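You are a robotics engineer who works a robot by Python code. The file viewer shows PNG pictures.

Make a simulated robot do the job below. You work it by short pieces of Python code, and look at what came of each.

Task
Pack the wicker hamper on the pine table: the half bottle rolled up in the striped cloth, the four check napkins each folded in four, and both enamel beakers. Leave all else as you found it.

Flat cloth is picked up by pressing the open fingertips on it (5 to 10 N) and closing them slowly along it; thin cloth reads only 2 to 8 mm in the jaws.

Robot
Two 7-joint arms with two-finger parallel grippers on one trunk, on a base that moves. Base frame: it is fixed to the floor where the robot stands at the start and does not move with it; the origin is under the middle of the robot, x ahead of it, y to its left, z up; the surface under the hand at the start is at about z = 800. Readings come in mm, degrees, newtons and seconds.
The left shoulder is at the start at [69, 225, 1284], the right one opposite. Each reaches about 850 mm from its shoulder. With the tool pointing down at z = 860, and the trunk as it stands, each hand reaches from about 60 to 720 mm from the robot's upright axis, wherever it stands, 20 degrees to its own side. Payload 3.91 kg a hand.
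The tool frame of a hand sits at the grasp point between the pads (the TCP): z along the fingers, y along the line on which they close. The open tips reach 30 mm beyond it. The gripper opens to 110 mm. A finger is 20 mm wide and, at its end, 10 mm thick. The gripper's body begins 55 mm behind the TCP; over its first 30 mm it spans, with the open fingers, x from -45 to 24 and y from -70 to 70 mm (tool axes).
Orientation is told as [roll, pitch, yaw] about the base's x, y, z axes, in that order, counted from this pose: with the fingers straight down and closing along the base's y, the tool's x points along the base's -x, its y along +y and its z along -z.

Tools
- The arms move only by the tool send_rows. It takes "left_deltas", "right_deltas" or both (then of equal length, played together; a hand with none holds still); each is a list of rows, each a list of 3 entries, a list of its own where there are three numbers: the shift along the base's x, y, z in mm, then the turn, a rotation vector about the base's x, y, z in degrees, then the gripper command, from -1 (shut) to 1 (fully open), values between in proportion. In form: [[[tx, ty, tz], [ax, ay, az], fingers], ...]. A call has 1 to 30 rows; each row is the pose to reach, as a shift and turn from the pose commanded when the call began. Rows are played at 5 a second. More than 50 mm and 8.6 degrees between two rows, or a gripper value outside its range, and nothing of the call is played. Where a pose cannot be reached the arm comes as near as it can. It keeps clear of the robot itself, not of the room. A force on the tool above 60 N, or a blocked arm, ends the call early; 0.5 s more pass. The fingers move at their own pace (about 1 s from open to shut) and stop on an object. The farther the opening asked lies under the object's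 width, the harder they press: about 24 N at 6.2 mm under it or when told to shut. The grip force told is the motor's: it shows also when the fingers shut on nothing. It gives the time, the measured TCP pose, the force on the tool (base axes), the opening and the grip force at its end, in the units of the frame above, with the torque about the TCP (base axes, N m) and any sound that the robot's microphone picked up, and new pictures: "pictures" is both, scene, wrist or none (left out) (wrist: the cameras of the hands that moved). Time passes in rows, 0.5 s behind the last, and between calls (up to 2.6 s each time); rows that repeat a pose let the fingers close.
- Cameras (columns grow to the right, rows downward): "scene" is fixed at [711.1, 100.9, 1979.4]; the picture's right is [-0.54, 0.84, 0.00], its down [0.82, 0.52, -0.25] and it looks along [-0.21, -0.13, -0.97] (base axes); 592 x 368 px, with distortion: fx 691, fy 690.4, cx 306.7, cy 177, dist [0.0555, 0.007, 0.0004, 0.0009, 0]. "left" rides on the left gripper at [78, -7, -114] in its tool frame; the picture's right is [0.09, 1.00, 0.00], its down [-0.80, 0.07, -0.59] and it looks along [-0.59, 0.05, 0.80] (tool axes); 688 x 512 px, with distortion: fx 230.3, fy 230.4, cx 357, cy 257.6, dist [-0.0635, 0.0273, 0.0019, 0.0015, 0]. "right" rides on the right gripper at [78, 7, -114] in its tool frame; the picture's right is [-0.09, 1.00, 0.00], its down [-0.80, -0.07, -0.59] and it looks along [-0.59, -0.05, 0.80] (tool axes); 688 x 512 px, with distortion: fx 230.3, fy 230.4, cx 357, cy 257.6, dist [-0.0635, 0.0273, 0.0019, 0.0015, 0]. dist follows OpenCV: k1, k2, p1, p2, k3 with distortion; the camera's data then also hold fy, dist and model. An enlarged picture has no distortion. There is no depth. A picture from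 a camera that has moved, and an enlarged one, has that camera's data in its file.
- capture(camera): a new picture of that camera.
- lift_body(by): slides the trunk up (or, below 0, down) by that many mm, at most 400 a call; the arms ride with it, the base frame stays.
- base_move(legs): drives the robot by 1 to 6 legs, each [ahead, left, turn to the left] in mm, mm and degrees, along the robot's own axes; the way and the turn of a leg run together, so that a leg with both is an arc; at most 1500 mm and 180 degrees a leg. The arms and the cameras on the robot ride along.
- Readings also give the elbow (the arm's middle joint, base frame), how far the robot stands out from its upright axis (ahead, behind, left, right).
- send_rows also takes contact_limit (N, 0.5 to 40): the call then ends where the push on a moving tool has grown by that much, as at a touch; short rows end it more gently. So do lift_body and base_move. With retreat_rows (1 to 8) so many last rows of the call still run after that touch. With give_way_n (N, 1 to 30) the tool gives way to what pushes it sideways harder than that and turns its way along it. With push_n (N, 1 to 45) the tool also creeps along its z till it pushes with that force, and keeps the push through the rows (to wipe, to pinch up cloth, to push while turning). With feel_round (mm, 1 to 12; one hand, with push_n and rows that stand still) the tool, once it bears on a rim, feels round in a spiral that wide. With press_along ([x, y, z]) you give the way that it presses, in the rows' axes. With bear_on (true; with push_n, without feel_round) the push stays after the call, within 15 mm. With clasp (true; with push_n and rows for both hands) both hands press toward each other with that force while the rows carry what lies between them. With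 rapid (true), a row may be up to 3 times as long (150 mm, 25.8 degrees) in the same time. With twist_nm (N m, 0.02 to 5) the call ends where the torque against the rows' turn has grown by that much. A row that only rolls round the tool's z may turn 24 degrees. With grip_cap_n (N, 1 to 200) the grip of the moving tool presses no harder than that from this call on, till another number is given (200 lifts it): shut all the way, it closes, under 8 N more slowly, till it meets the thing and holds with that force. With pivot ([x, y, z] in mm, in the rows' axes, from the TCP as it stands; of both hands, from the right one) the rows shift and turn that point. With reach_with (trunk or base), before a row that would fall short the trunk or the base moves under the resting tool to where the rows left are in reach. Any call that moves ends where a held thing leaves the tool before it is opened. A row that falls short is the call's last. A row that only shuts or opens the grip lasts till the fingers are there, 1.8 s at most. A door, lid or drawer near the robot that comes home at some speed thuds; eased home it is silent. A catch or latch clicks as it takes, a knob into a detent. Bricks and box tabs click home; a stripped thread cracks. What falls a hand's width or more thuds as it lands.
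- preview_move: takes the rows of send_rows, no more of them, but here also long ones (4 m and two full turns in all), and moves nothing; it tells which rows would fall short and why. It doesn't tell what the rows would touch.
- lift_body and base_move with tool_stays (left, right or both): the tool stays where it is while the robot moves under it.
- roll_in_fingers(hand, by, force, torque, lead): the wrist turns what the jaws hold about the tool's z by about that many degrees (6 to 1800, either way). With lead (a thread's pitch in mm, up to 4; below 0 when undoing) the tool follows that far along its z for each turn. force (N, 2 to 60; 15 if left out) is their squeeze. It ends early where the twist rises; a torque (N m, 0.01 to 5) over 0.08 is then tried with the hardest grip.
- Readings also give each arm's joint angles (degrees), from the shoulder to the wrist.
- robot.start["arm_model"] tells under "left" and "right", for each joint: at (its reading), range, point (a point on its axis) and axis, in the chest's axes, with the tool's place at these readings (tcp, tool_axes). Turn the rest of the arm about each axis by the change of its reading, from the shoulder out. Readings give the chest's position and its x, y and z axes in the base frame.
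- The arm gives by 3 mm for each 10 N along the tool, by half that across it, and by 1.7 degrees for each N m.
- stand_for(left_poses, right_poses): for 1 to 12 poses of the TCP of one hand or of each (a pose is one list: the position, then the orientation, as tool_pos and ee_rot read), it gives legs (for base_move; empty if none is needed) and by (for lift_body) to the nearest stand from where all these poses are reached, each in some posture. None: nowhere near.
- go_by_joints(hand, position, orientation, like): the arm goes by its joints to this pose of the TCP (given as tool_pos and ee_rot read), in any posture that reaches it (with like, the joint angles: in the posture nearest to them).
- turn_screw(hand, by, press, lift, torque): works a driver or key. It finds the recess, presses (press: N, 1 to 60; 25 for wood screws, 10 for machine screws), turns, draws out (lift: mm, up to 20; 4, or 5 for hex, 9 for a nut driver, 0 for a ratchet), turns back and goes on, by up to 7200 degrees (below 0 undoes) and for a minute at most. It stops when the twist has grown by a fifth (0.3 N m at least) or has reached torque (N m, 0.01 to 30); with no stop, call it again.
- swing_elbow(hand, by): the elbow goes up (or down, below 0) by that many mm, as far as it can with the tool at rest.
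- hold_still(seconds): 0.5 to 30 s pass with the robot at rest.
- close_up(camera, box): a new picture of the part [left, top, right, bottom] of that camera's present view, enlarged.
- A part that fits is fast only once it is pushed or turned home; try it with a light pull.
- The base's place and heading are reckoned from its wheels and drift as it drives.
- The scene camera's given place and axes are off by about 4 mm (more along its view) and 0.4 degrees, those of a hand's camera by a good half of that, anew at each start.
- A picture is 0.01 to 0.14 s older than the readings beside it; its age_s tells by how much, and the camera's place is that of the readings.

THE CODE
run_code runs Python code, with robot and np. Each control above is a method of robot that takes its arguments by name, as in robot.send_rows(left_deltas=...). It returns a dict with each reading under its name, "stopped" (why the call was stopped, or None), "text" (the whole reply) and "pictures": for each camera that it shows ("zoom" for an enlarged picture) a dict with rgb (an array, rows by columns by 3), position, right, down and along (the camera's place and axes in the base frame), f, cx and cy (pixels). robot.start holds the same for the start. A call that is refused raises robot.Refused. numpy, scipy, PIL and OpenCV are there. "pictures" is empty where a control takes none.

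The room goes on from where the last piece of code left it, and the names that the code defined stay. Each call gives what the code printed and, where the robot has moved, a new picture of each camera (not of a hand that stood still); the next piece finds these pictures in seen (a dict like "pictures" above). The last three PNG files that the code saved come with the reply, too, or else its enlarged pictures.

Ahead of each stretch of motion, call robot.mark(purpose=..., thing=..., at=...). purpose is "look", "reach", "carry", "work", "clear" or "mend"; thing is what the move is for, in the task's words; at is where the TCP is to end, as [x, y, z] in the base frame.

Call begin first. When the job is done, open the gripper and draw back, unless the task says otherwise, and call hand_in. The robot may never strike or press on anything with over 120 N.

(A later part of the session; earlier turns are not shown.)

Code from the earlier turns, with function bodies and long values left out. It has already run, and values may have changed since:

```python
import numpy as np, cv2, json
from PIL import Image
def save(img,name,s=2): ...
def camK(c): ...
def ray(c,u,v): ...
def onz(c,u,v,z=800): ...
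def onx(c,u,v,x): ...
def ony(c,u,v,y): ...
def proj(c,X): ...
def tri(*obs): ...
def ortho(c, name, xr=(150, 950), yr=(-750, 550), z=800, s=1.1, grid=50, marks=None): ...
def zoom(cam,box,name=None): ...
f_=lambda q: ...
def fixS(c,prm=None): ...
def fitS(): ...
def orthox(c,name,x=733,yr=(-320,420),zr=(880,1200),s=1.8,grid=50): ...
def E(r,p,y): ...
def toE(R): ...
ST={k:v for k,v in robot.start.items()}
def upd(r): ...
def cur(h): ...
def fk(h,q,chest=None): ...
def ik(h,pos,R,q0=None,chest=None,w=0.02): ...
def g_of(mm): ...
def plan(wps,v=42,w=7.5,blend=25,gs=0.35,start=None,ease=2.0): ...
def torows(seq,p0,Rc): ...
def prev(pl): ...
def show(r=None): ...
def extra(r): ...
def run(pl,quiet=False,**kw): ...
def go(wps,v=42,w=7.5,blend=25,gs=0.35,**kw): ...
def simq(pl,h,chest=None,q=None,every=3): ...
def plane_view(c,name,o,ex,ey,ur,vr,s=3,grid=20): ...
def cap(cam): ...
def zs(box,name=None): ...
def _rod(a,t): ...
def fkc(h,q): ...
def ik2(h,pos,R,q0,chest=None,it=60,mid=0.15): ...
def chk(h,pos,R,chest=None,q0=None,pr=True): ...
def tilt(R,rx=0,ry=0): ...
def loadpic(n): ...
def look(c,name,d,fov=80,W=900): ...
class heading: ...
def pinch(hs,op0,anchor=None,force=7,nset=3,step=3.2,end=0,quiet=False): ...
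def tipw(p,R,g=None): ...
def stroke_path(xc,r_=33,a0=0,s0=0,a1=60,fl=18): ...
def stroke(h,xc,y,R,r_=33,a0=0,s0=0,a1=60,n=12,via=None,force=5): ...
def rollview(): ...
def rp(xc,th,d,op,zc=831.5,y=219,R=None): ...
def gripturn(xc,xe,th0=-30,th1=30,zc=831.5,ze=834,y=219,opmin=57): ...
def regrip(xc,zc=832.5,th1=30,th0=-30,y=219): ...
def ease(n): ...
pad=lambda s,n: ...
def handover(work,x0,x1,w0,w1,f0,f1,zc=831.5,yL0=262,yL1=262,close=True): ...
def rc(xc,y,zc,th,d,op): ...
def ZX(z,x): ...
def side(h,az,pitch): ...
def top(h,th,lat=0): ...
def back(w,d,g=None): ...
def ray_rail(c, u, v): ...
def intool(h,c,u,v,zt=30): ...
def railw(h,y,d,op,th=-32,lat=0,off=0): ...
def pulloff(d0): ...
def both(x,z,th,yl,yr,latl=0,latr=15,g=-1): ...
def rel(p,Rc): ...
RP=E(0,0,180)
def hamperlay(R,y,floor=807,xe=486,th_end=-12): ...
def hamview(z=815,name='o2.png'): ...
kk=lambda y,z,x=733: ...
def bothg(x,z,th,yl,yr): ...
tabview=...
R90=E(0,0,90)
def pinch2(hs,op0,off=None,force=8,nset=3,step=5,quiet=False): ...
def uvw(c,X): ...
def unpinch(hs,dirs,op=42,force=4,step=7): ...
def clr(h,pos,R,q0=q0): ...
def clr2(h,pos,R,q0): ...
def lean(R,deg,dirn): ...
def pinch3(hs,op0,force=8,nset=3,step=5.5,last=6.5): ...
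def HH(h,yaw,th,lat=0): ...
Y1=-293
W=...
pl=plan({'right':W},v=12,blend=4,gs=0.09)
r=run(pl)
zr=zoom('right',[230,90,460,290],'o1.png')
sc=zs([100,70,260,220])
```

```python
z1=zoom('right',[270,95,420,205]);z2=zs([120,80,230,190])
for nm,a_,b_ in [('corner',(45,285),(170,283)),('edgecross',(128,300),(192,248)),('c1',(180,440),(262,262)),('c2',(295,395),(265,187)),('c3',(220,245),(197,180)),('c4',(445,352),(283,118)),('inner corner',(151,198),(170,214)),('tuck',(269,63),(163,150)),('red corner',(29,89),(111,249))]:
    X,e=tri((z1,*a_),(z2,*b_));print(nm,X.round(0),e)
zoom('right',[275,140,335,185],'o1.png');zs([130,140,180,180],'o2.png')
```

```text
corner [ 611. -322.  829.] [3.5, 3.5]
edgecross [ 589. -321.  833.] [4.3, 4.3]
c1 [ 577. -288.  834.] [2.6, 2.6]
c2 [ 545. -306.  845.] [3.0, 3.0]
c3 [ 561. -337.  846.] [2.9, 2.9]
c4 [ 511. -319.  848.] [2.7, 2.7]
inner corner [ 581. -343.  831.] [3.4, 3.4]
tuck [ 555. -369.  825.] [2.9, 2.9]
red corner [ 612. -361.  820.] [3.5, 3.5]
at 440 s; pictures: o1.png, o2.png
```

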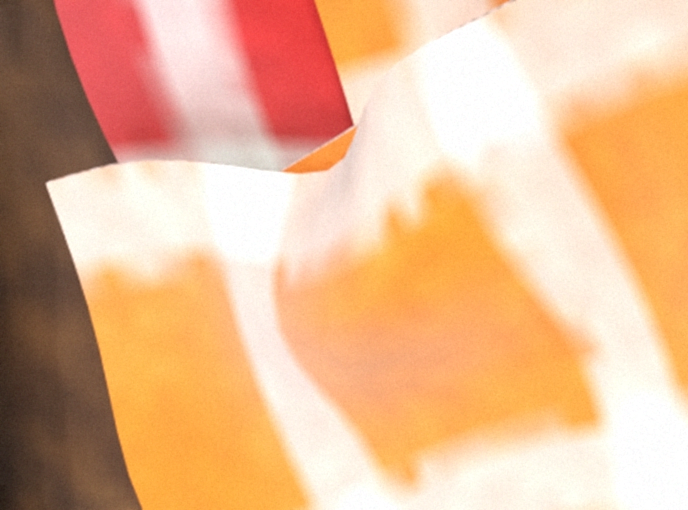

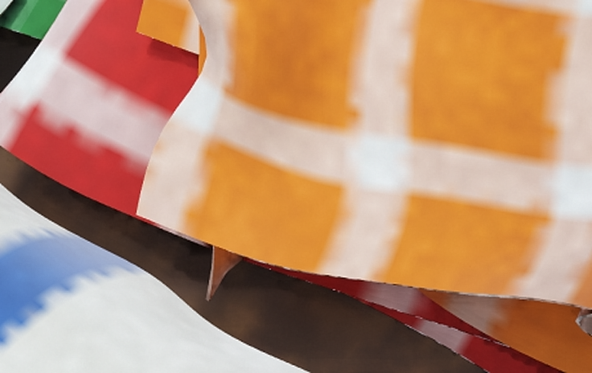

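```python
qL0=[73,-19,-113,53,-58,1,67];qR0=[91,70,-124,106,-49,-16,40]
def both_chk(x,z,th,yl,yr,ll,lr):
    l=tipw([x,yl,z],HH('left',-90,th,ll));r_=tipw([x,yr,z],HH('right',90,th,lr))
    q,ep,er,mg,el=ik2('left',l[0],l[1],qL0)
    P=fk('left',q,None)[0]
    s1='L q%s err %.0f %.1f mg %.0f'%(q.round(0),ep,er,mg)
    q2,t=clr2('right',r_[0],r_[1],qR0);P2=fk('right',q2,None)[0]
    print((x,z,th),s1,'|',t.split('elbow')[0],t.split('post')[1],'wrists',round(np.linalg.norm(P[5]-P2[5])))
for th0,dz in ((7.8,8),(7.8,-70),(0,8),(0,-70),(-6,-70)):
    with heading(th0,dz):
        print('heading',th0,'dz',dz)
        for x,z,th in [(560,1040,-25),(595,950,-28),(535,885,-20),(484,838,-8),(484,900,-6)]:
            both_chk(x,z,th,-236,-346,20,-3)
```

```text
heading 7.8 dz 8
(560, 1040, -25) L q[ 85. -22. -83.  47. -63. -20.  52.] err 35 2.8 mg 1 | q [ 111.   81. -110.  110.  -71.  -14.   35.] err 0 0.0   140 wrists 199
(595, 950, -28) L q[ 60. -22. -61.  38. -41. -45.   7.] err 63 4.5 mg 1 | q [ 101.   75. -119.  101.  -49.  -18.   30.] err 0 0.0   167 wrists 219
(535, 885, -20) L q[ 52. -22. -63.  41. -44. -46.  11.] err 42 3.1 mg 1 | q [  96.   76. -122.  103.  -48.  -18.   32.] err 0 0.0   165 wrists 204
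(484, 838, -8) L q[ 46. -22. -54.  36. -48. -49.   7.] err 74 5.4 mg 1 | q [  92.   71. -125.   99.  -52.  -11.   34.] err 0 0.0   185 wrists 229
(484, 900, -6) L q[ 66. -22. -77.  37. -65. -23.  42.] err 69 5.5 mg 1 | q [ 100.   74. -121.  103.  -65.   -8.   36.] err 0 0.0   171 wrists 227
heading 7.8 dz -70
(560, 1040, -25) L q[104. -22. -93.  49. -63.   1.  66.] err 41 3.6 mg 1 | q [ 121.   79. -107.  108.  -83.   -7.   36.] err 0 0.0   145 wrists 205
(595, 950, -28) L q[ 76. -22. -69.  39. -58. -34.  31.] err 62 4.6 mg 1 | q [ 109.   77. -113.  104.  -64.  -15.   32.] err 0 0.0   156 wrists 220
(535, 885, -20) L q[ 71. -22. -76.  45. -61. -30.  41.] err 34 2.6 mg 1 | q [ 104.   80. -116.  109.  -63.  -15.   34.] err 0 0.0   145 wrists 198
(484, 838, -8) L q[ 69. -22. -82.  42. -65. -20.  48.] err 51 4.1 mg 1 | q [ 101.   77. -120.  106.  -67.  -10.   36.] err 0 0.0   159 wrists 212
(484, 900, -6) L q[ 86. -22. -94.  47. -65.   2.  65.] err 49 4.3 mg 1 | q [ 108.   78. -115.  108.  -79.   -4.   37.] err 0 0.0   156 wrists 212
heading 0 dz 8
(560, 1040, -25) L q[ 92. -13. -93.  60. -61. -13.  67.] err 0 0.0 mg 10 | q [ 111.   66. -113.  104.  -66.  -10.   37.] err 0 0.0   136 wrists 174
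(595, 950, -28) L q[ 76. -15. -89.  47. -51. -24.  46.] err 0 0.0 mg 8 | q [  99.   61. -118.   95.  -48.  -15.   33.] err 0 0.0   164 wrists 174
(535, 885, -20) L q[ 69. -14. -90.  50. -51. -24.  49.] err 0 0.0 mg 9 | q [  94.   61. -121.   98.  -48.  -15.   34.] err 0 0.0   161 wrists 174
(484, 838, -8) L q[ 64. -17. -89.  44. -55. -17.  49.] err 0 0.0 mg 6 | q [  90.   57. -123.   94.  -53.   -9.   36.] err 0 0.0   176 wrists 174
(484, 900, -6) L q[ 75. -16. -94.  51. -60.  -8.  63.] err 0 0.0 mg 7 | q [  98.   60. -121.   98.  -63.   -5.   37.] err 0 0.0   167 wrists 174
heading 0 dz -70
(560, 1040, -25) L q[105. -14. -95.  61. -64.  -1.  73.] err 0 0.0 mg 9 | q [ 119.   65. -109.  103.  -77.   -4.   38.] err 0 0.0   136 wrists 174
(595, 950, -28) L q[ 88. -15. -91.  52. -58. -17.  57.] err 0 0.0 mg 8 | q [ 108.   63. -114.   98.  -60.  -11.   35.] err 0 0.0   153 wrists 174
(535, 885, -20) L q[ 82. -13. -93.  58. -59. -17.  62.] err 0 0.0 mg 10 | q [ 104.   65. -117.  103.  -60.  -12.   36.] err 0 0.0   144 wrists 174
(484, 838, -8) L q[ 78. -15. -94.  56. -61.  -9.  65.] err 0 0.0 mg 8 | q [ 100.   62. -120.  101.  -64.   -6.   38.] err 0 0.0   158 wrists 174
(484, 900, -6) L q[ 89. -14. -97.  60. -63.   2.  74.] err 0 0.0 mg 9 | q [ 107.   63. -117.  102.  -75.   -0.   39.] err 0 0.0   153 wrists 174
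heading -6 dz -70
(560, 1040, -25) L q[106.  -5. -97.  69. -64.  -3.  78.] err 0 0.0 mg 18 | q [ 117.   54. -110.   98.  -73.   -1.   38.] err 0 0.0   131 wrists 174
(595, 950, -28) L q[ 90.  -5. -94.  62. -58. -17.  65.] err 0 0.0 mg 18 | q [ 106.   52. -114.   93.  -58.   -9.   35.] err 0 0.0   151 wrists 174
(535, 885, -20) L q[ 84.  -4. -95.  67. -58. -17.  69.] err 0 0.0 mg 19 | q [ 102.   54. -116.   98.  -59.  -10.   37.] err 0 0.0   141 wrists 174
(484, 838, -8) L q[ 79.  -5. -96.  65. -59.  -9.  72.] err 0 0.0 mg 18 | q [  99.   52. -119.   96.  -63.   -4.   38.] err 0 0.0   153 wrists 174
(484, 900, -6) L q[ 90.  -5. -98.  68. -62.   0.  79.] err 0 0.0 mg 18 | q [ 106.   52. -116.   97.  -72.    2.   38.] err 0 0.0   151 wrists 174
at 440 s; pictures: none, as the robot has not moved
```

```python
Rp=E(0,0,203)
robot.mark(purpose='mend',thing='orange check napkin, take it out by its pleat to fold again',at=[556,-262,853])
pl=plan({'right':[([548,-268,930],E(0,0,185),g_of(60)),([556,-262,885],Rp,g_of(60))]},v=24,w=8,blend=12)
r=prev(pl)
if 'every row' in r['text']:
    r=run(pl);print(ST['right_elbow'])
    zoom('right',[230,110,470,300],'o1.png')
```

```text
every row is in reach
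  >> right joints allow a turn about the tool's z of: [260.0, -110.0]
  >> stops so far: 1
L [536.5, 225.5, 930.0] [5.4, -7.9, -90.8] F [0.9, -0.7, -0.1] op 41.7 gf 0.1 q [96, 30, -119, 81, -55, 10, 45]
R [555.7, -262.6, 884.6] [0.0, 0.1, -157.0] F [1.0, -1.0, -1.1] op 59.8 gf 0.0 q [95, 47, -127, 82, -57, 8, -69]
t 443.7 chest [6.1, -0.2, 1294.5] base [1.1, -0.4, 7.8]
[342.0, -392.0, 1302.0]
at 444 s; pictures: scene, right, o1.png
```

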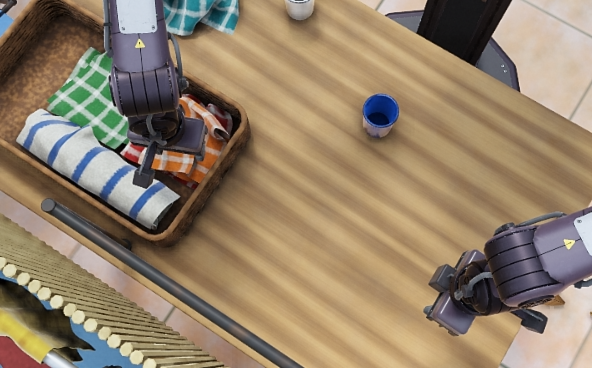

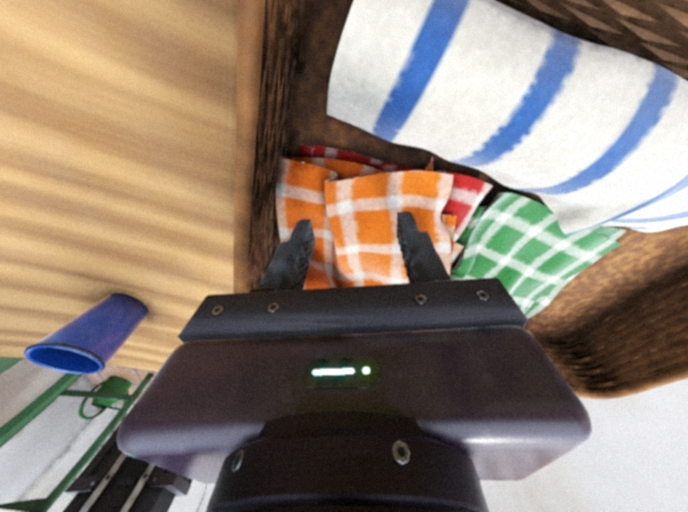

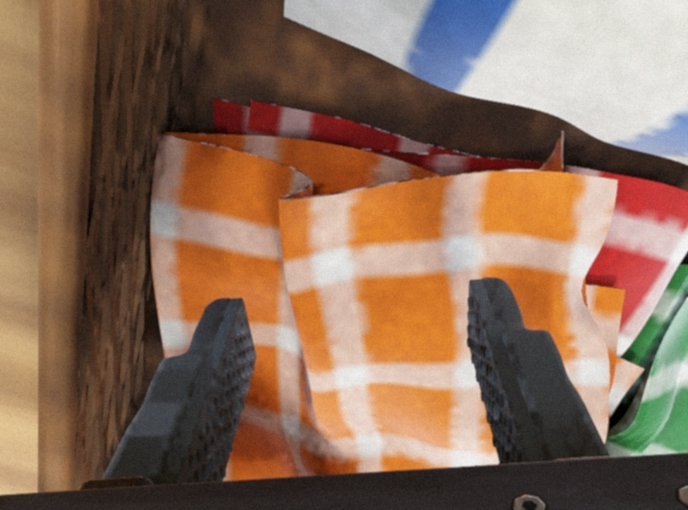

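```python
p0=np.array([556,-262,854.])
seq=[(p0+[0,0,20],Rp,g_of(60)),(p0+[0,0,8],Rp,g_of(60)),(p0,Rp,g_of(60))]+[(p0,Rp,g_of(o)) for o in (48,36,24,12)]+[(p0,Rp,-1)]*2
r=run({'right':seq})
zoom('right',[230,110,470,300],'o1.png')
```

```text
>> left_mean force: [0.93, -0.61, -0.14]
  >> right_mean force: [0.16, -0.93, -1.09]
  >> right joints allow a turn about the tool's z of: [260.0, -110.0]
  >> stops so far: 1
L [536.7, 225.7, 929.8] [5.4, -7.9, -90.8] F [0.9, -0.6, -0.2] op 41.7 gf 0.0 q [96, 30, -119, 81, -55, 10, 45]
R [556.5, -261.1, 854.3] [0.1, -0.2, -157.1] F [0.1, -0.8, -1.2] op 3.6 gf 5.8 q [91, 45, -127, 78, -54, 7, -69]
t 452.2 chest [6.1, 0.0, 1294.5] base [1.1, -0.4, 7.8]
at 452 s; pictures: scene, right, o1.png
```

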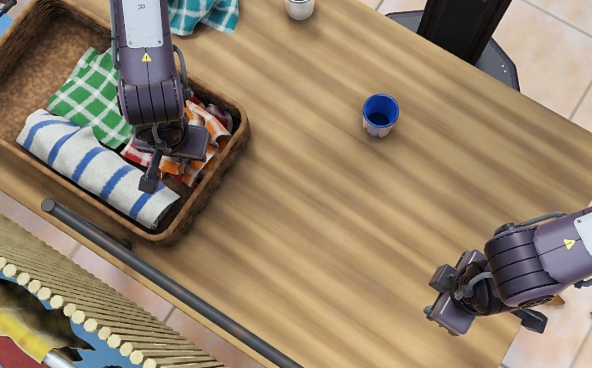

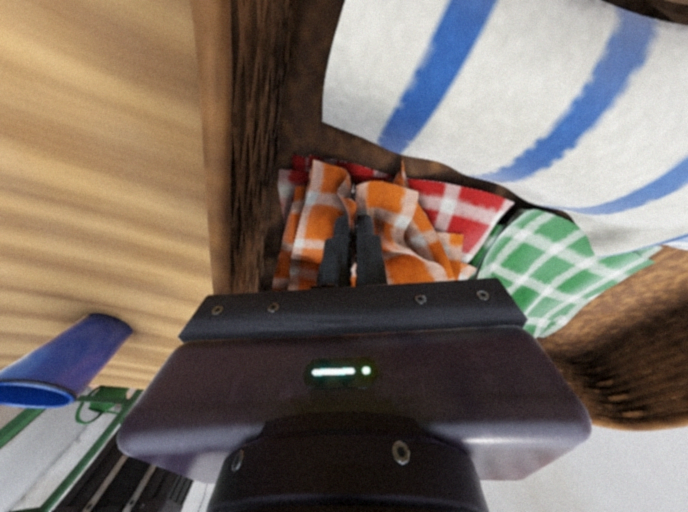

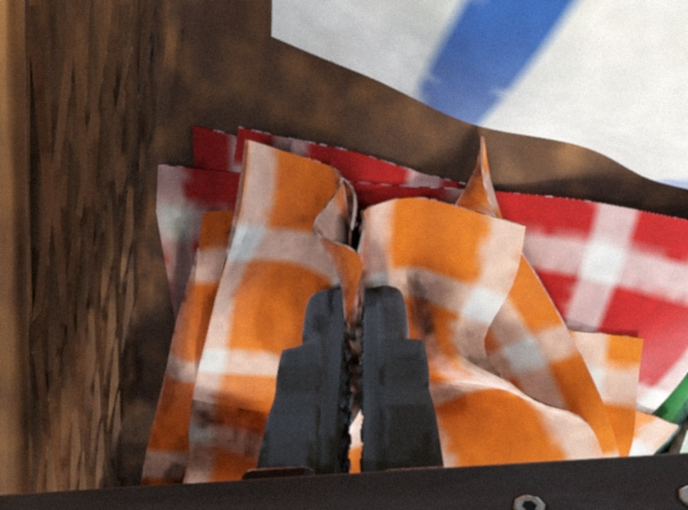

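```python
p0=cur('right')[0]
seq=[(p0,Rp,g_of(4.5)),(p0,Rp,-1)]
pl=plan({'right':[([545,-268,905],E(0,0,196),-1),([525,-272,965],E(0,0,185),-1)]},v=18)
pl['right']=[(p0,Rp,-1)]+pl['right']
r=run(pl)
zoom('right',[210,80,490,300],'o1.png');hamview()
```

```text
>> right joints allow a turn about the tool's z of: [230.0, -120.0]
  >> stops so far: 1
L [536.8, 225.6, 929.8] [5.3, -7.9, -90.8] F [0.8, -0.8, -0.7] op 41.7 gf 0.0 q [96, 30, -119, 81, -55, 10, 45]
R [525.2, -272.6, 964.8] [-0.1, -0.1, -174.7] F [0.2, 0.6, -0.8] op 3.3 gf 5.3 q [104, 58, -121, 95, -70, 5, -51]
t 454.4 chest [5.8, -0.2, 1294.5] base [1.0, -0.4, 7.8]
at 455 s; pictures: scene, right, o1.png, o2.png
```

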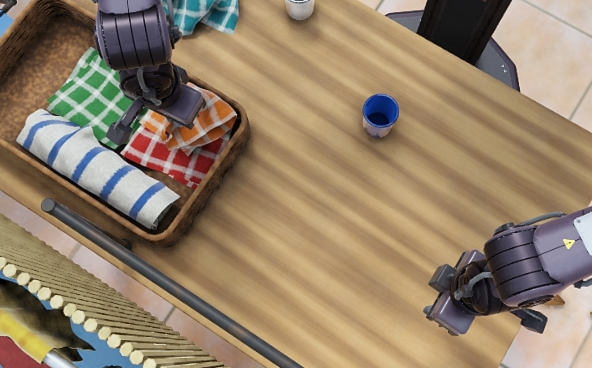

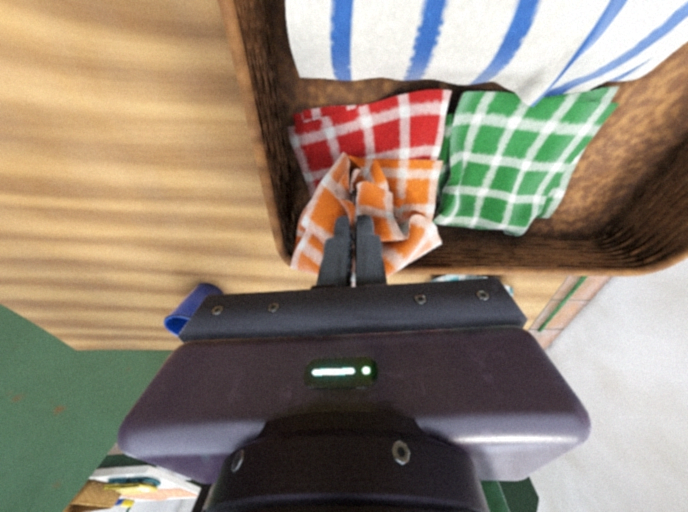

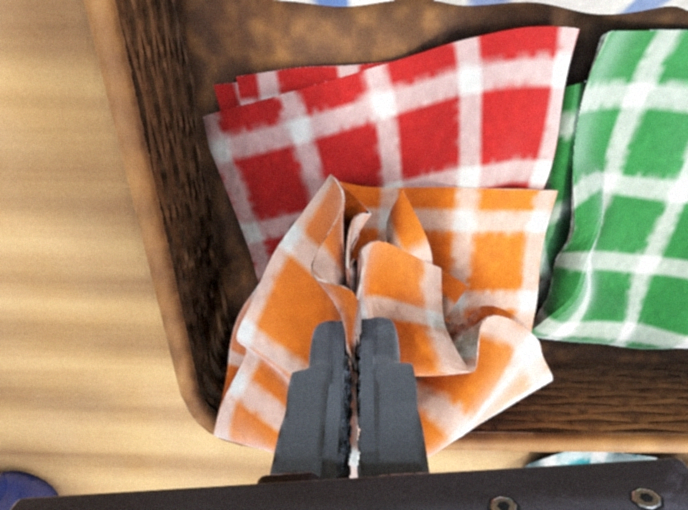

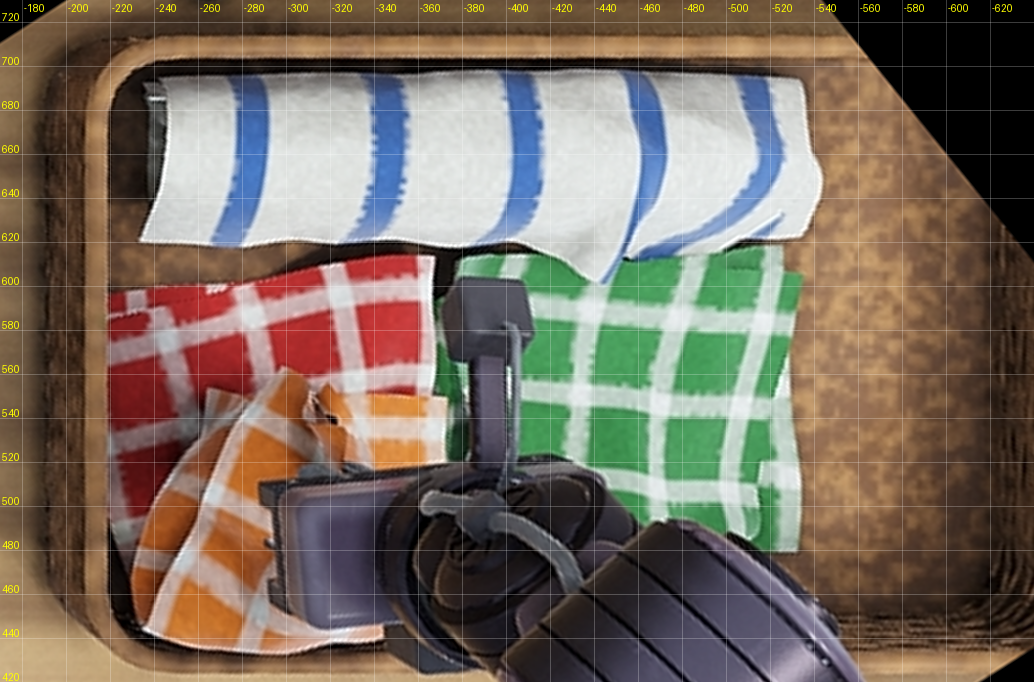

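```python
robot.mark(purpose='mend',thing='orange check napkin back to the table',at=[410,45,1100])
pl=plan({'right':[tipw([525,-268,1060],tilt(RP,0,-12),-1),tipw([525,-225,1140],tilt(RP,0,-22),-1),tipw([495,-60,1140],tilt(RP,0,-24),-1),tipw([430,45,1080],tilt(RP,0,-20),-1)]},v=26,w=7)
r=prev(pl);q=simq(pl,'right')
if 'every row' in r['text']:
    r=run(pl);print(ST['right_elbow'])
    zoom('right',[210,80,490,300],'o1.png');zoom('left',[150,150,450,380],'o2.png');zs([260,120,440,290],'o3.png')
```

```text
every row is in reach
0 [ 525. -272.  976.] [ 105.   59. -120.   96.  -71.    5.  -51.] 0.0 0.0 elbow [ 301. -435. 1328.]
3 [ 521. -269. 1049.] [ 114.   65. -116.  106.  -77.    2.  -44.] 0.0 0.0 elbow [ 270. -457. 1344.]
6 [ 517. -251. 1119.] [ 121.   67. -112.  114.  -83.    1.  -37.] 0.0 0.0 elbow [ 254. -464. 1358.]
9 [ 510. -204. 1165.] [ 129.   62. -111.  120.  -83.    2.  -26.] 0.0 0.0 elbow [ 263. -448. 1388.]
12 [ 496. -132. 1168.] [ 127.   49. -108.  122.  -82.    3.  -12.] 0.0 0.0 elbow [ 300. -403. 1415.]
15 [ 479.  -61. 1163.] [ 125.   36. -105.  120.  -81.    3.    0.] 0.0 0.0 elbow [ 333. -342. 1435.]
18 [ 4.470e+02 -1.000e+00  1.134e+03] [ 121.   24. -104.  119.  -80.    3.   11.] 0.0 0.0 elbow [ 358. -282. 1436.]
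21 [ 420.   45. 1108.] [ 118.   14. -103.  115.  -79.    3.   18.] 0.0 0.0 elbow [ 370. -229. 1428.]
  >> right joints allow a turn about the tool's z of: [150.0, -210.0]
  >> stops so far: 1
L [536.5, 227.0, 929.6] [5.4, -8.0, -90.8] F [-0.2, -0.8, -2.3] op 41.7 gf 0.0 q [96, 30, -119, 81, -55, 10, 45]
R [420.0, 44.4, 1107.7] [-0.2, 20.4, 179.8] F [-0.1, 1.1, -1.3] op 3.3 gf 5.9 q [127, 12, -111, 118, -70, 7, 22]
t 460.2 chest [5.4, 1.6, 1293.1] base [1.0, -0.4, 7.8]
[345.0, -223.0, 1466.0]
at 461 s; pictures: scene, right, o1.png, o2.png, o3.png
```

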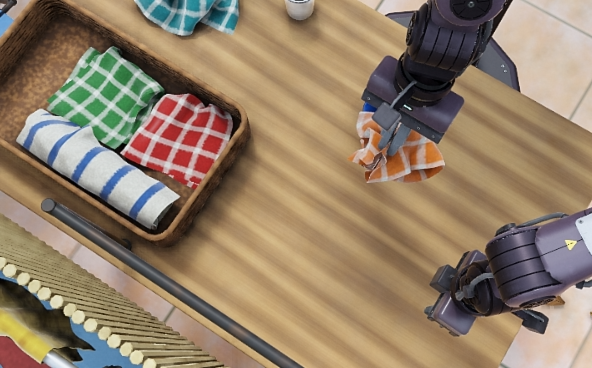

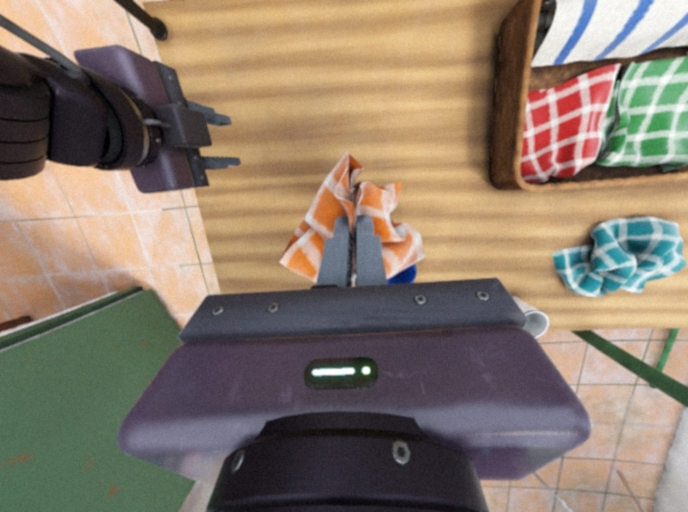

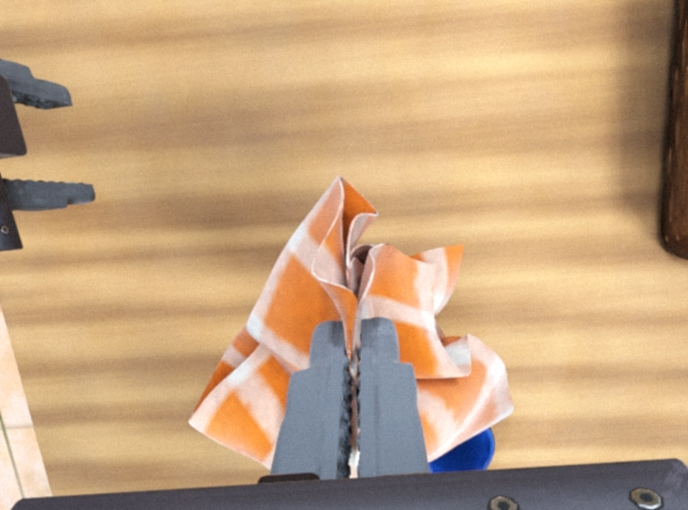

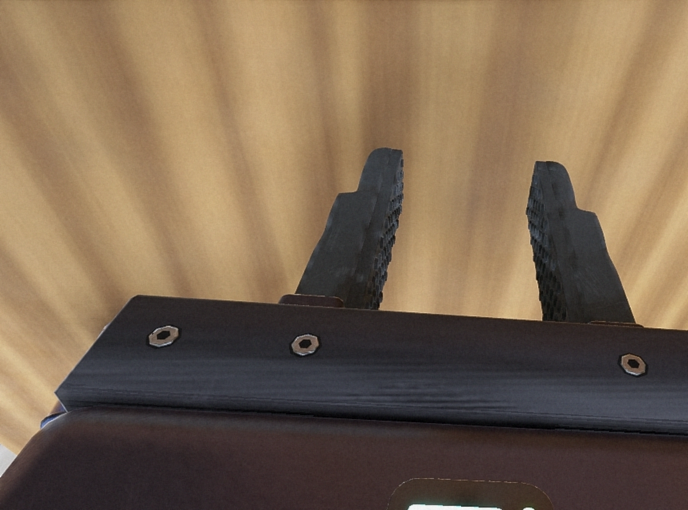

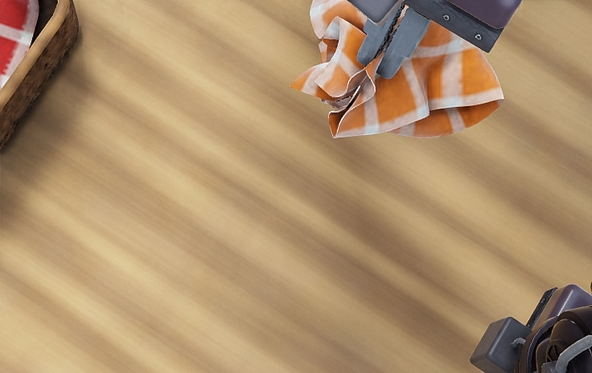

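```python
z1=zoom('right',[210,80,490,300]);z2=zs([260,120,440,290])
for nm,a_,b_ in [('closed ridge end',(190,422),(502,97)),('corner',(462,245),(291,87)),('top closed',(341,178),(333,137))]:
    X,e=tri((z1,*a_),(z2,*b_));print(nm,X.round(0),e)
zs([335,90,455,195],'o1.png');zoom('right',[270,140,440,295],'o2.png')
Image.fromarray(cap('left')['rgb']).save('o3.png')
```

```text
closed ridge end [ 399.  118. 1043.] [1.6, 1.6]
corner [ 458.   -2. 1004.] [1.7, 1.7]
top closed [ 483.   44. 1053.] [3.2, 3.2]
at 461 s; pictures: o1.png, o2.png, o3.png
```

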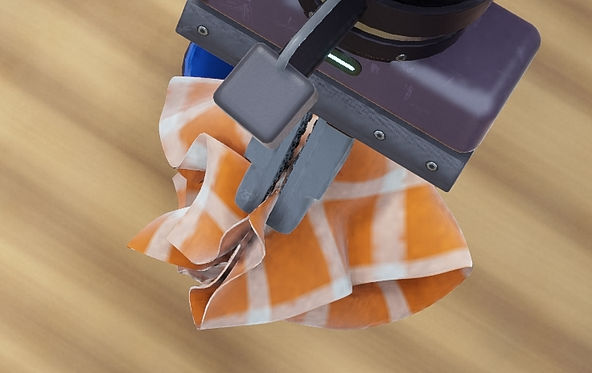

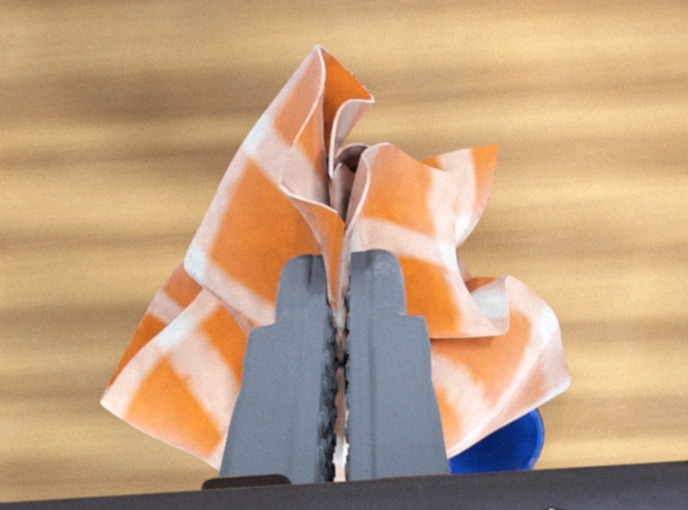

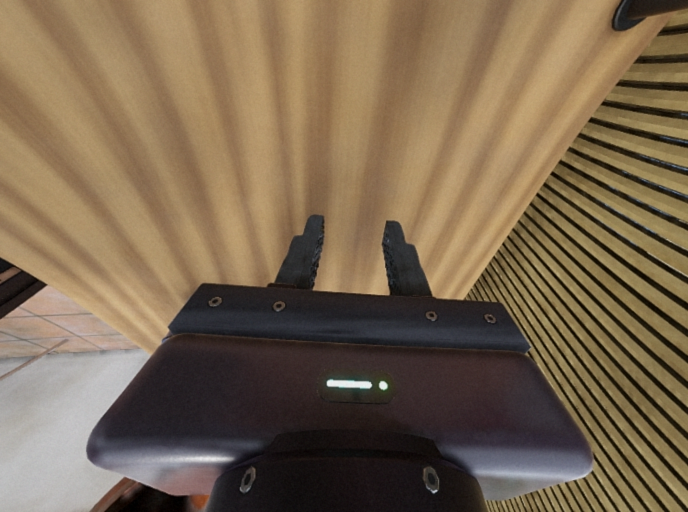

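```python
pl=plan({'right':[tipw([478,38,1035],tilt(RP,0,-16),-1),tipw([545,30,950],tilt(RP,0,-12),-1)]},v=18)
r=run(pl);print(ST['right_elbow'])
zoom('right',[210,80,490,300],'o1.png');zoom('left',[100,150,450,400],'o2.png');zs([240,100,440,290],'o3.png')
```

```text
>> right joints allow a turn about the tool's z of: [190.0, -180.0]
  >> stops so far: 1
L [536.3, 226.9, 929.7] [5.4, -8.0, -90.8] F [-0.2, -1.6, -1.3] op 41.7 gf 0.0 q [96, 30, -119, 82, -55, 10, 45]
R [538.6, 30.3, 979.4] [0.0, 12.0, 180.0] F [0.0, 0.2, -1.4] op 3.3 gf 5.6 q [109, 9, -126, 89, -57, 7, -3]
t 463.6 chest [6.0, 1.8, 1293.3] base [1.1, -0.4, 7.8]
[388.0, -207.0, 1378.0]
at 464 s; pictures: scene, right, o1.png, o2.png, o3.png
```

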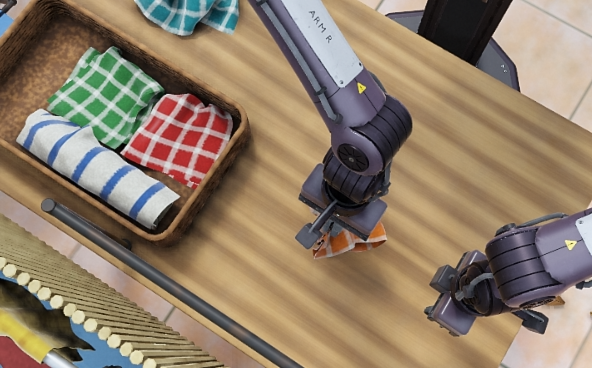

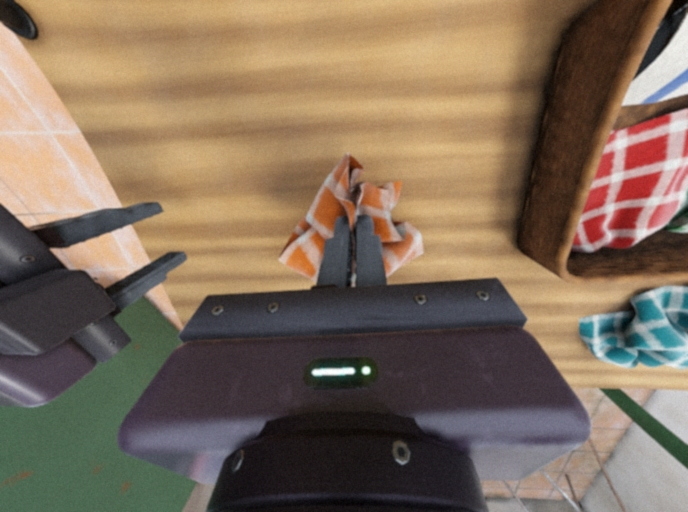

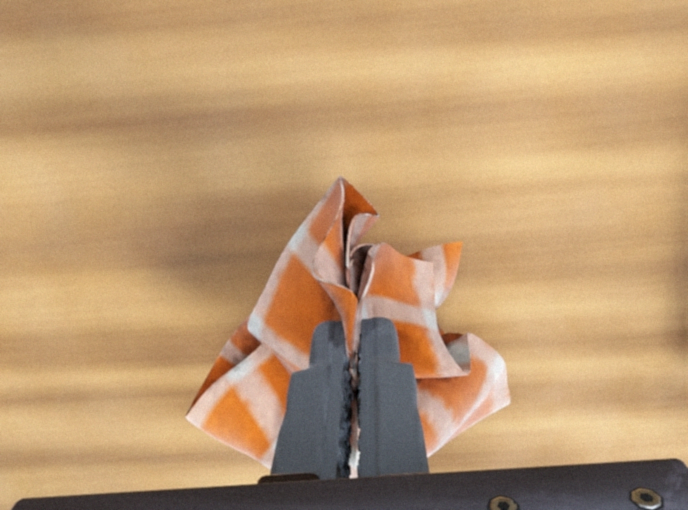

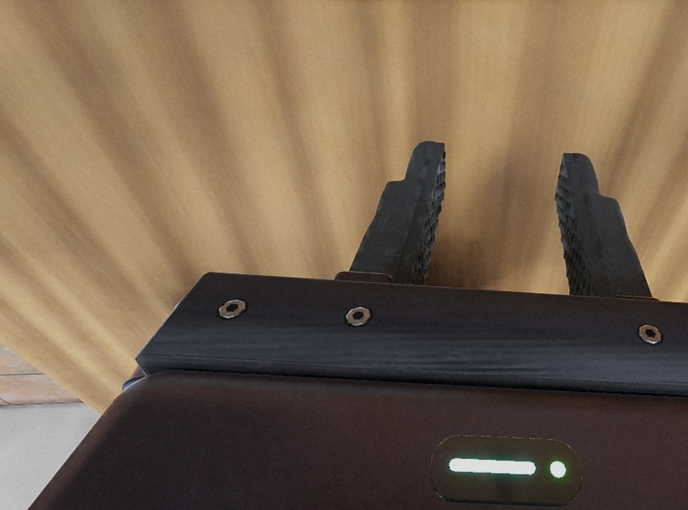

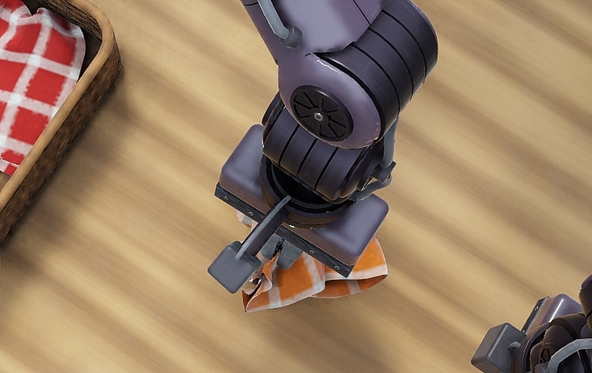

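```python
pl=plan({'right':[tipw([556,30,885],tilt(RP,0,-6),-1),tipw([585,30,830],tilt(RP,0,-2),-1),tipw([592,30,808],RP,-1)]},v=15,blend=8)
r=run(pl)
zoom('right',[170,80,530,310],'o1.png');tabview()
```

```text
>> right joints allow a turn about the tool's z of: [340.0, -160.0]
  >> stops so far: 1
L [536.1, 227.3, 929.7] [5.4, -8.0, -90.8] F [0.4, 0.6, -0.9] op 41.7 gf 0.1 q [96, 30, -119, 82, -55, 10, 45]
R [592.9, 31.4, 839.8] [0.2, 0.0, -179.8] F [-0.7, 0.5, 3.4] op 3.4 gf 5.2 q [81, -5, -126, 39, -59, 20, -30]
t 466.8 chest [5.7, 2.3, 1292.3] base [1.0, -0.4, 7.8]
at 467 s; pictures: scene, right, o1.png, o2.png
```

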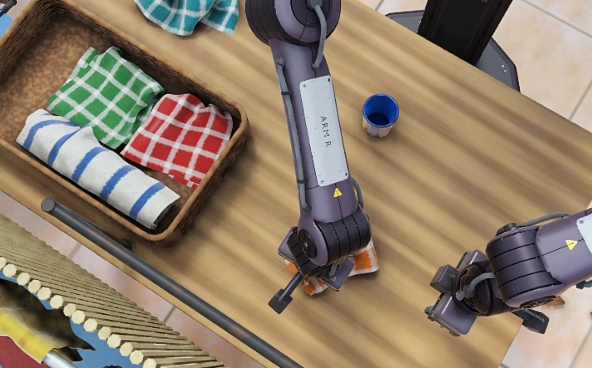

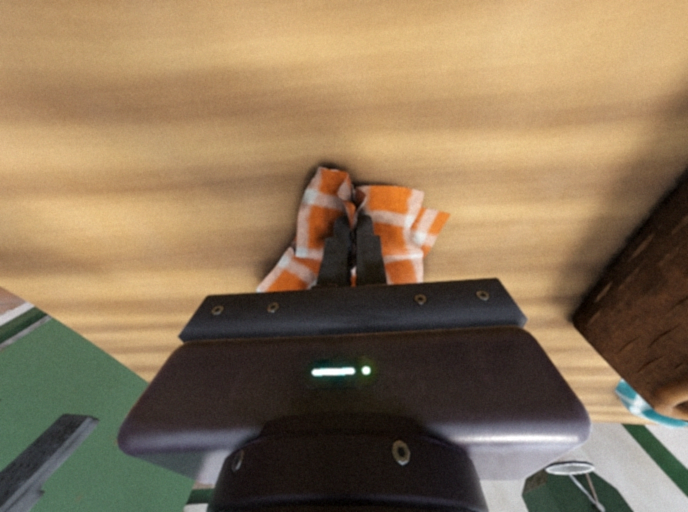

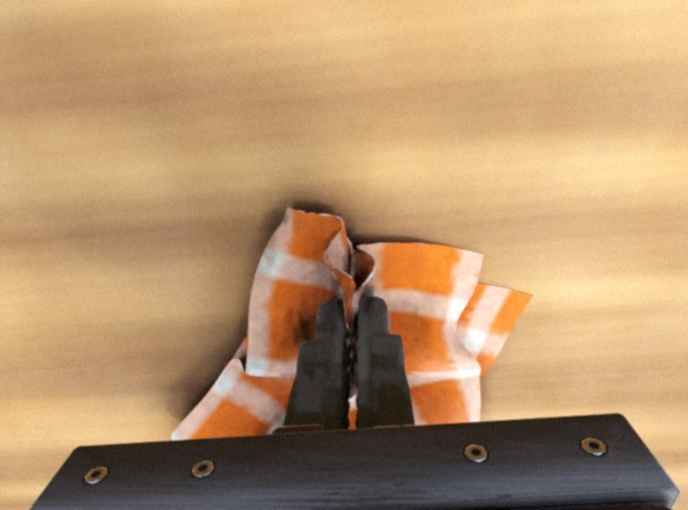

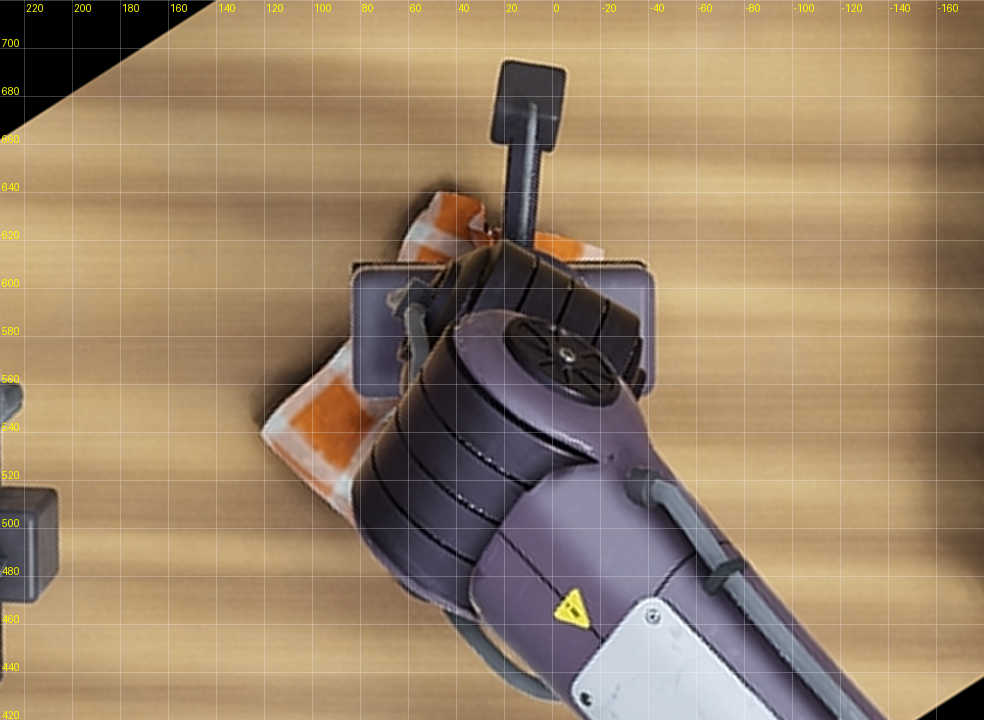

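```python
p0,Rc=cur('right')
r=run({'right':[(p0,Rc,g_of(o)) for o in (14,28,42,56,70,80,80)]},push_n=4)
p0=cur('right')[0]
r=go({'right':[(p0+[0,0,35],RP,g_of(80)),([560,-70,945],E(0,0,150),g_of(50))]},v=30,blend=10)
zoom('right',[170,80,530,310],'o1.png')
ortho(zs([260,180,420,330]),'o2.png',xr=(440,680),yr=(-90,170),s=3.6,grid=20,z=808)
```

```text
>> left_mean force: [0.46, 0.05, -1.04]
  >> right_mean force: [-0.4, -0.6, 2.83]
  >> right joints allow a turn about the tool's z of: [330.0, -160.0]
  >> stops so far: 1
L [536.3, 226.9, 929.8] [5.4, -8.0, -90.8] F [0.7, 0.1, -1.2] op 41.7 gf 0.1 q [96, 30, -119, 82, -55, 10, 45]
R [593.6, 30.6, 832.6] [-0.1, -0.1, 179.9] F [-0.9, -0.8, 3.4] op 79.8 gf 0.0 q [80, -5, -126, 37, -58, 20, -31]
t 479.0 chest [5.5, 1.7, 1292.4] base [1.0, -0.5, 7.8]
  >> right joints allow a turn about the tool's z of: [170.0, -190.0]
  >> stops so far: 1
L [536.7, 226.5, 929.7] [5.4, -8.0, -90.8] F [0.7, 1.7, -0.2] op 41.7 gf 0.1 q [96, 30, -119, 82, -55, 10, 45]
R [558.4, -70.8, 942.9] [0.4, 0.0, 150.1] F [0.9, 0.7, -1.6] op 49.9 gf 0.1 q [93, 26, -111, 79, -72, 6, 1]
t 481.1 chest [6.3, 1.1, 1292.3] base [1.0, -0.4, 7.8]
at 481 s; pictures: scene, right, o1.png, o2.png
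```

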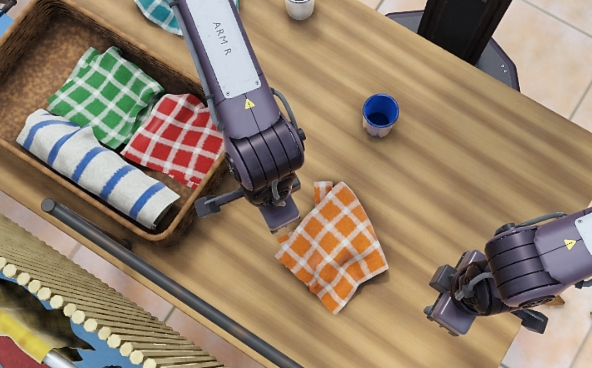

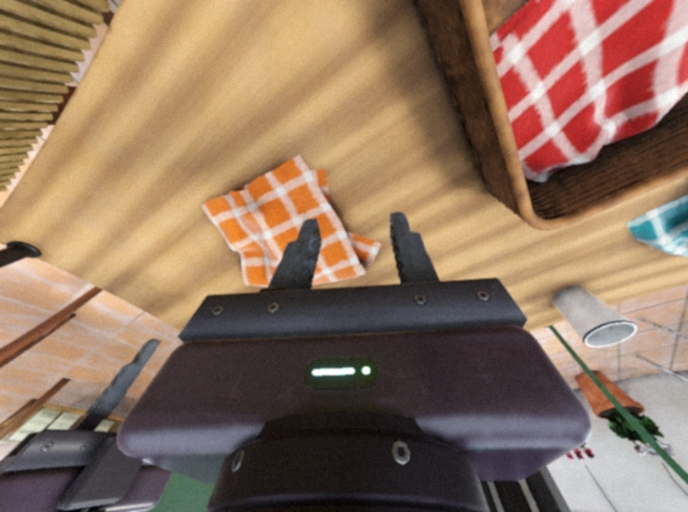

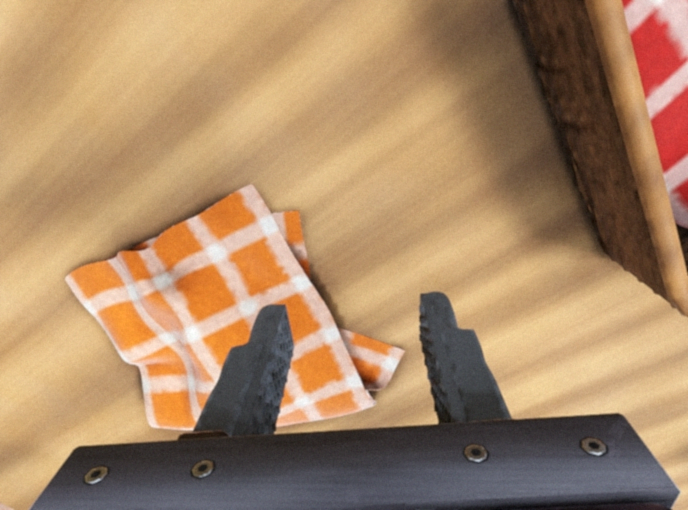

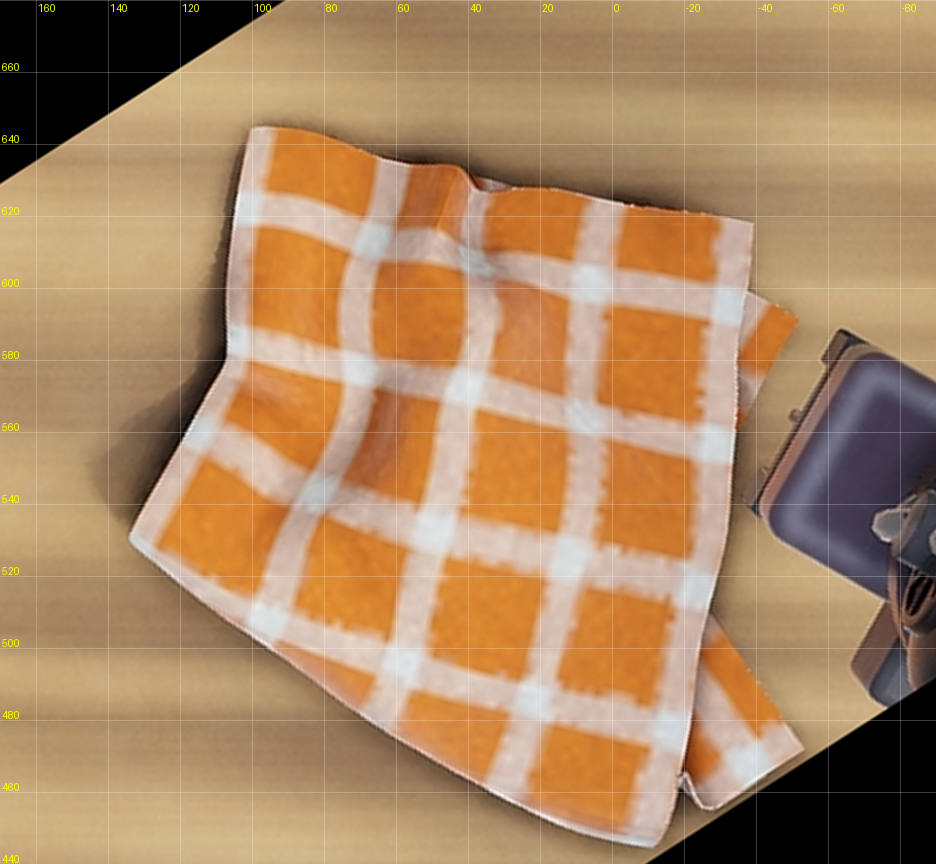

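```python
zr=zoom('right',[290,160,410,290],'o1.png')
ortho(zr,'o2.png',xr=(430,640),yr=(-90,40),s=4.4,grid=10,z=802)
zs([285,170,355,230],'o3.png');print(zr['position'])
```

```text
[ 622.7 -115.5 1056.9]
at 481 s; pictures: o1.png, o2.png, o3.png
```

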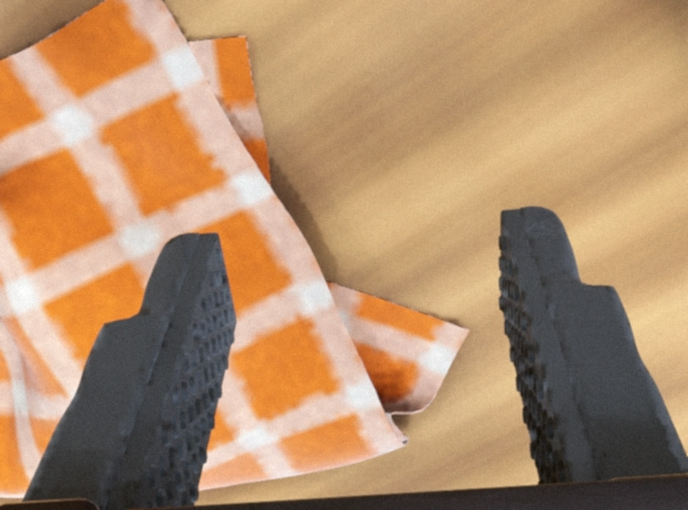

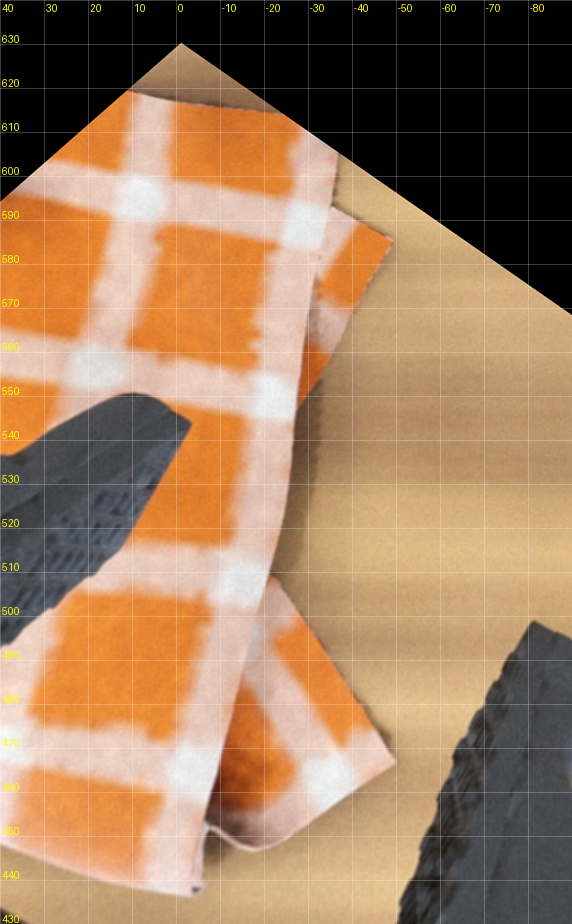

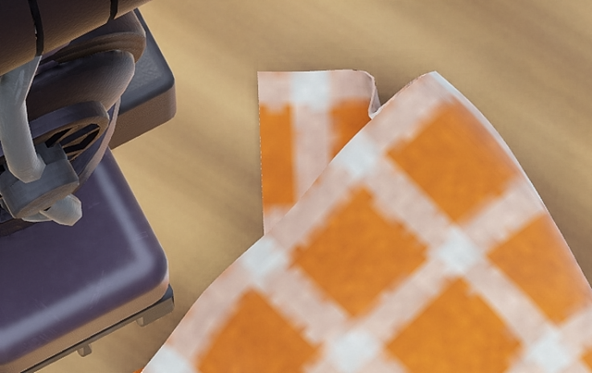

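```python
Rc2=E(0,0,125);u=np.array([.82,.57,0]);v=np.array([-.57,.82,0])
robot.mark(purpose='mend',thing='orange check napkin, draw out one corner',at=[450,-88,831])
r=go({'right':[([462,-54,875],Rc2,g_of(41)),([458,-48,833.5],Rc2,g_of(41))]},v=28,blend=10,quiet=True)
p0=cur('right')[0];dd=np.array([-.18,-.98,0])*42
r=run({'right':[(p0,Rc2,g_of(41))]*3+[(p0+dd*s,Rc2,g_of(41)) for s in ease(5)]},push_n=6)
zr=zoom('right',[230,100,480,290],'o1.png')
ortho(cap('right'),'o2.png',xr=(400,640),yr=(-130,40),s=3.8,grid=10,z=802)
```

```text
>> right joints allow a turn about the tool's z of: [150.0, -220.0]
  >> stops so far: 1
  >> right joints allow a turn about the tool's z of: [150.0, -220.0]
  >> stops so far: 1
L [536.2, 226.7, 929.9] [5.4, -8.0, -90.8] F [0.8, -1.2, -1.6] op 41.7 gf 0.1 q [96, 30, -119, 81, -55, 10, 45]
R [451.7, -86.2, 830.4] [-0.8, -0.2, 125.1] F [1.1, 2.0, 7.1] op 42.4 gf 1.4 q [77, 34, -112, 94, -61, -13, 31]
t 485.7 chest [4.8, 1.2, 1294.3] base [1.1, -0.4, 7.8]
at 486 s; pictures: scene, right, o1.png, o2.png
```

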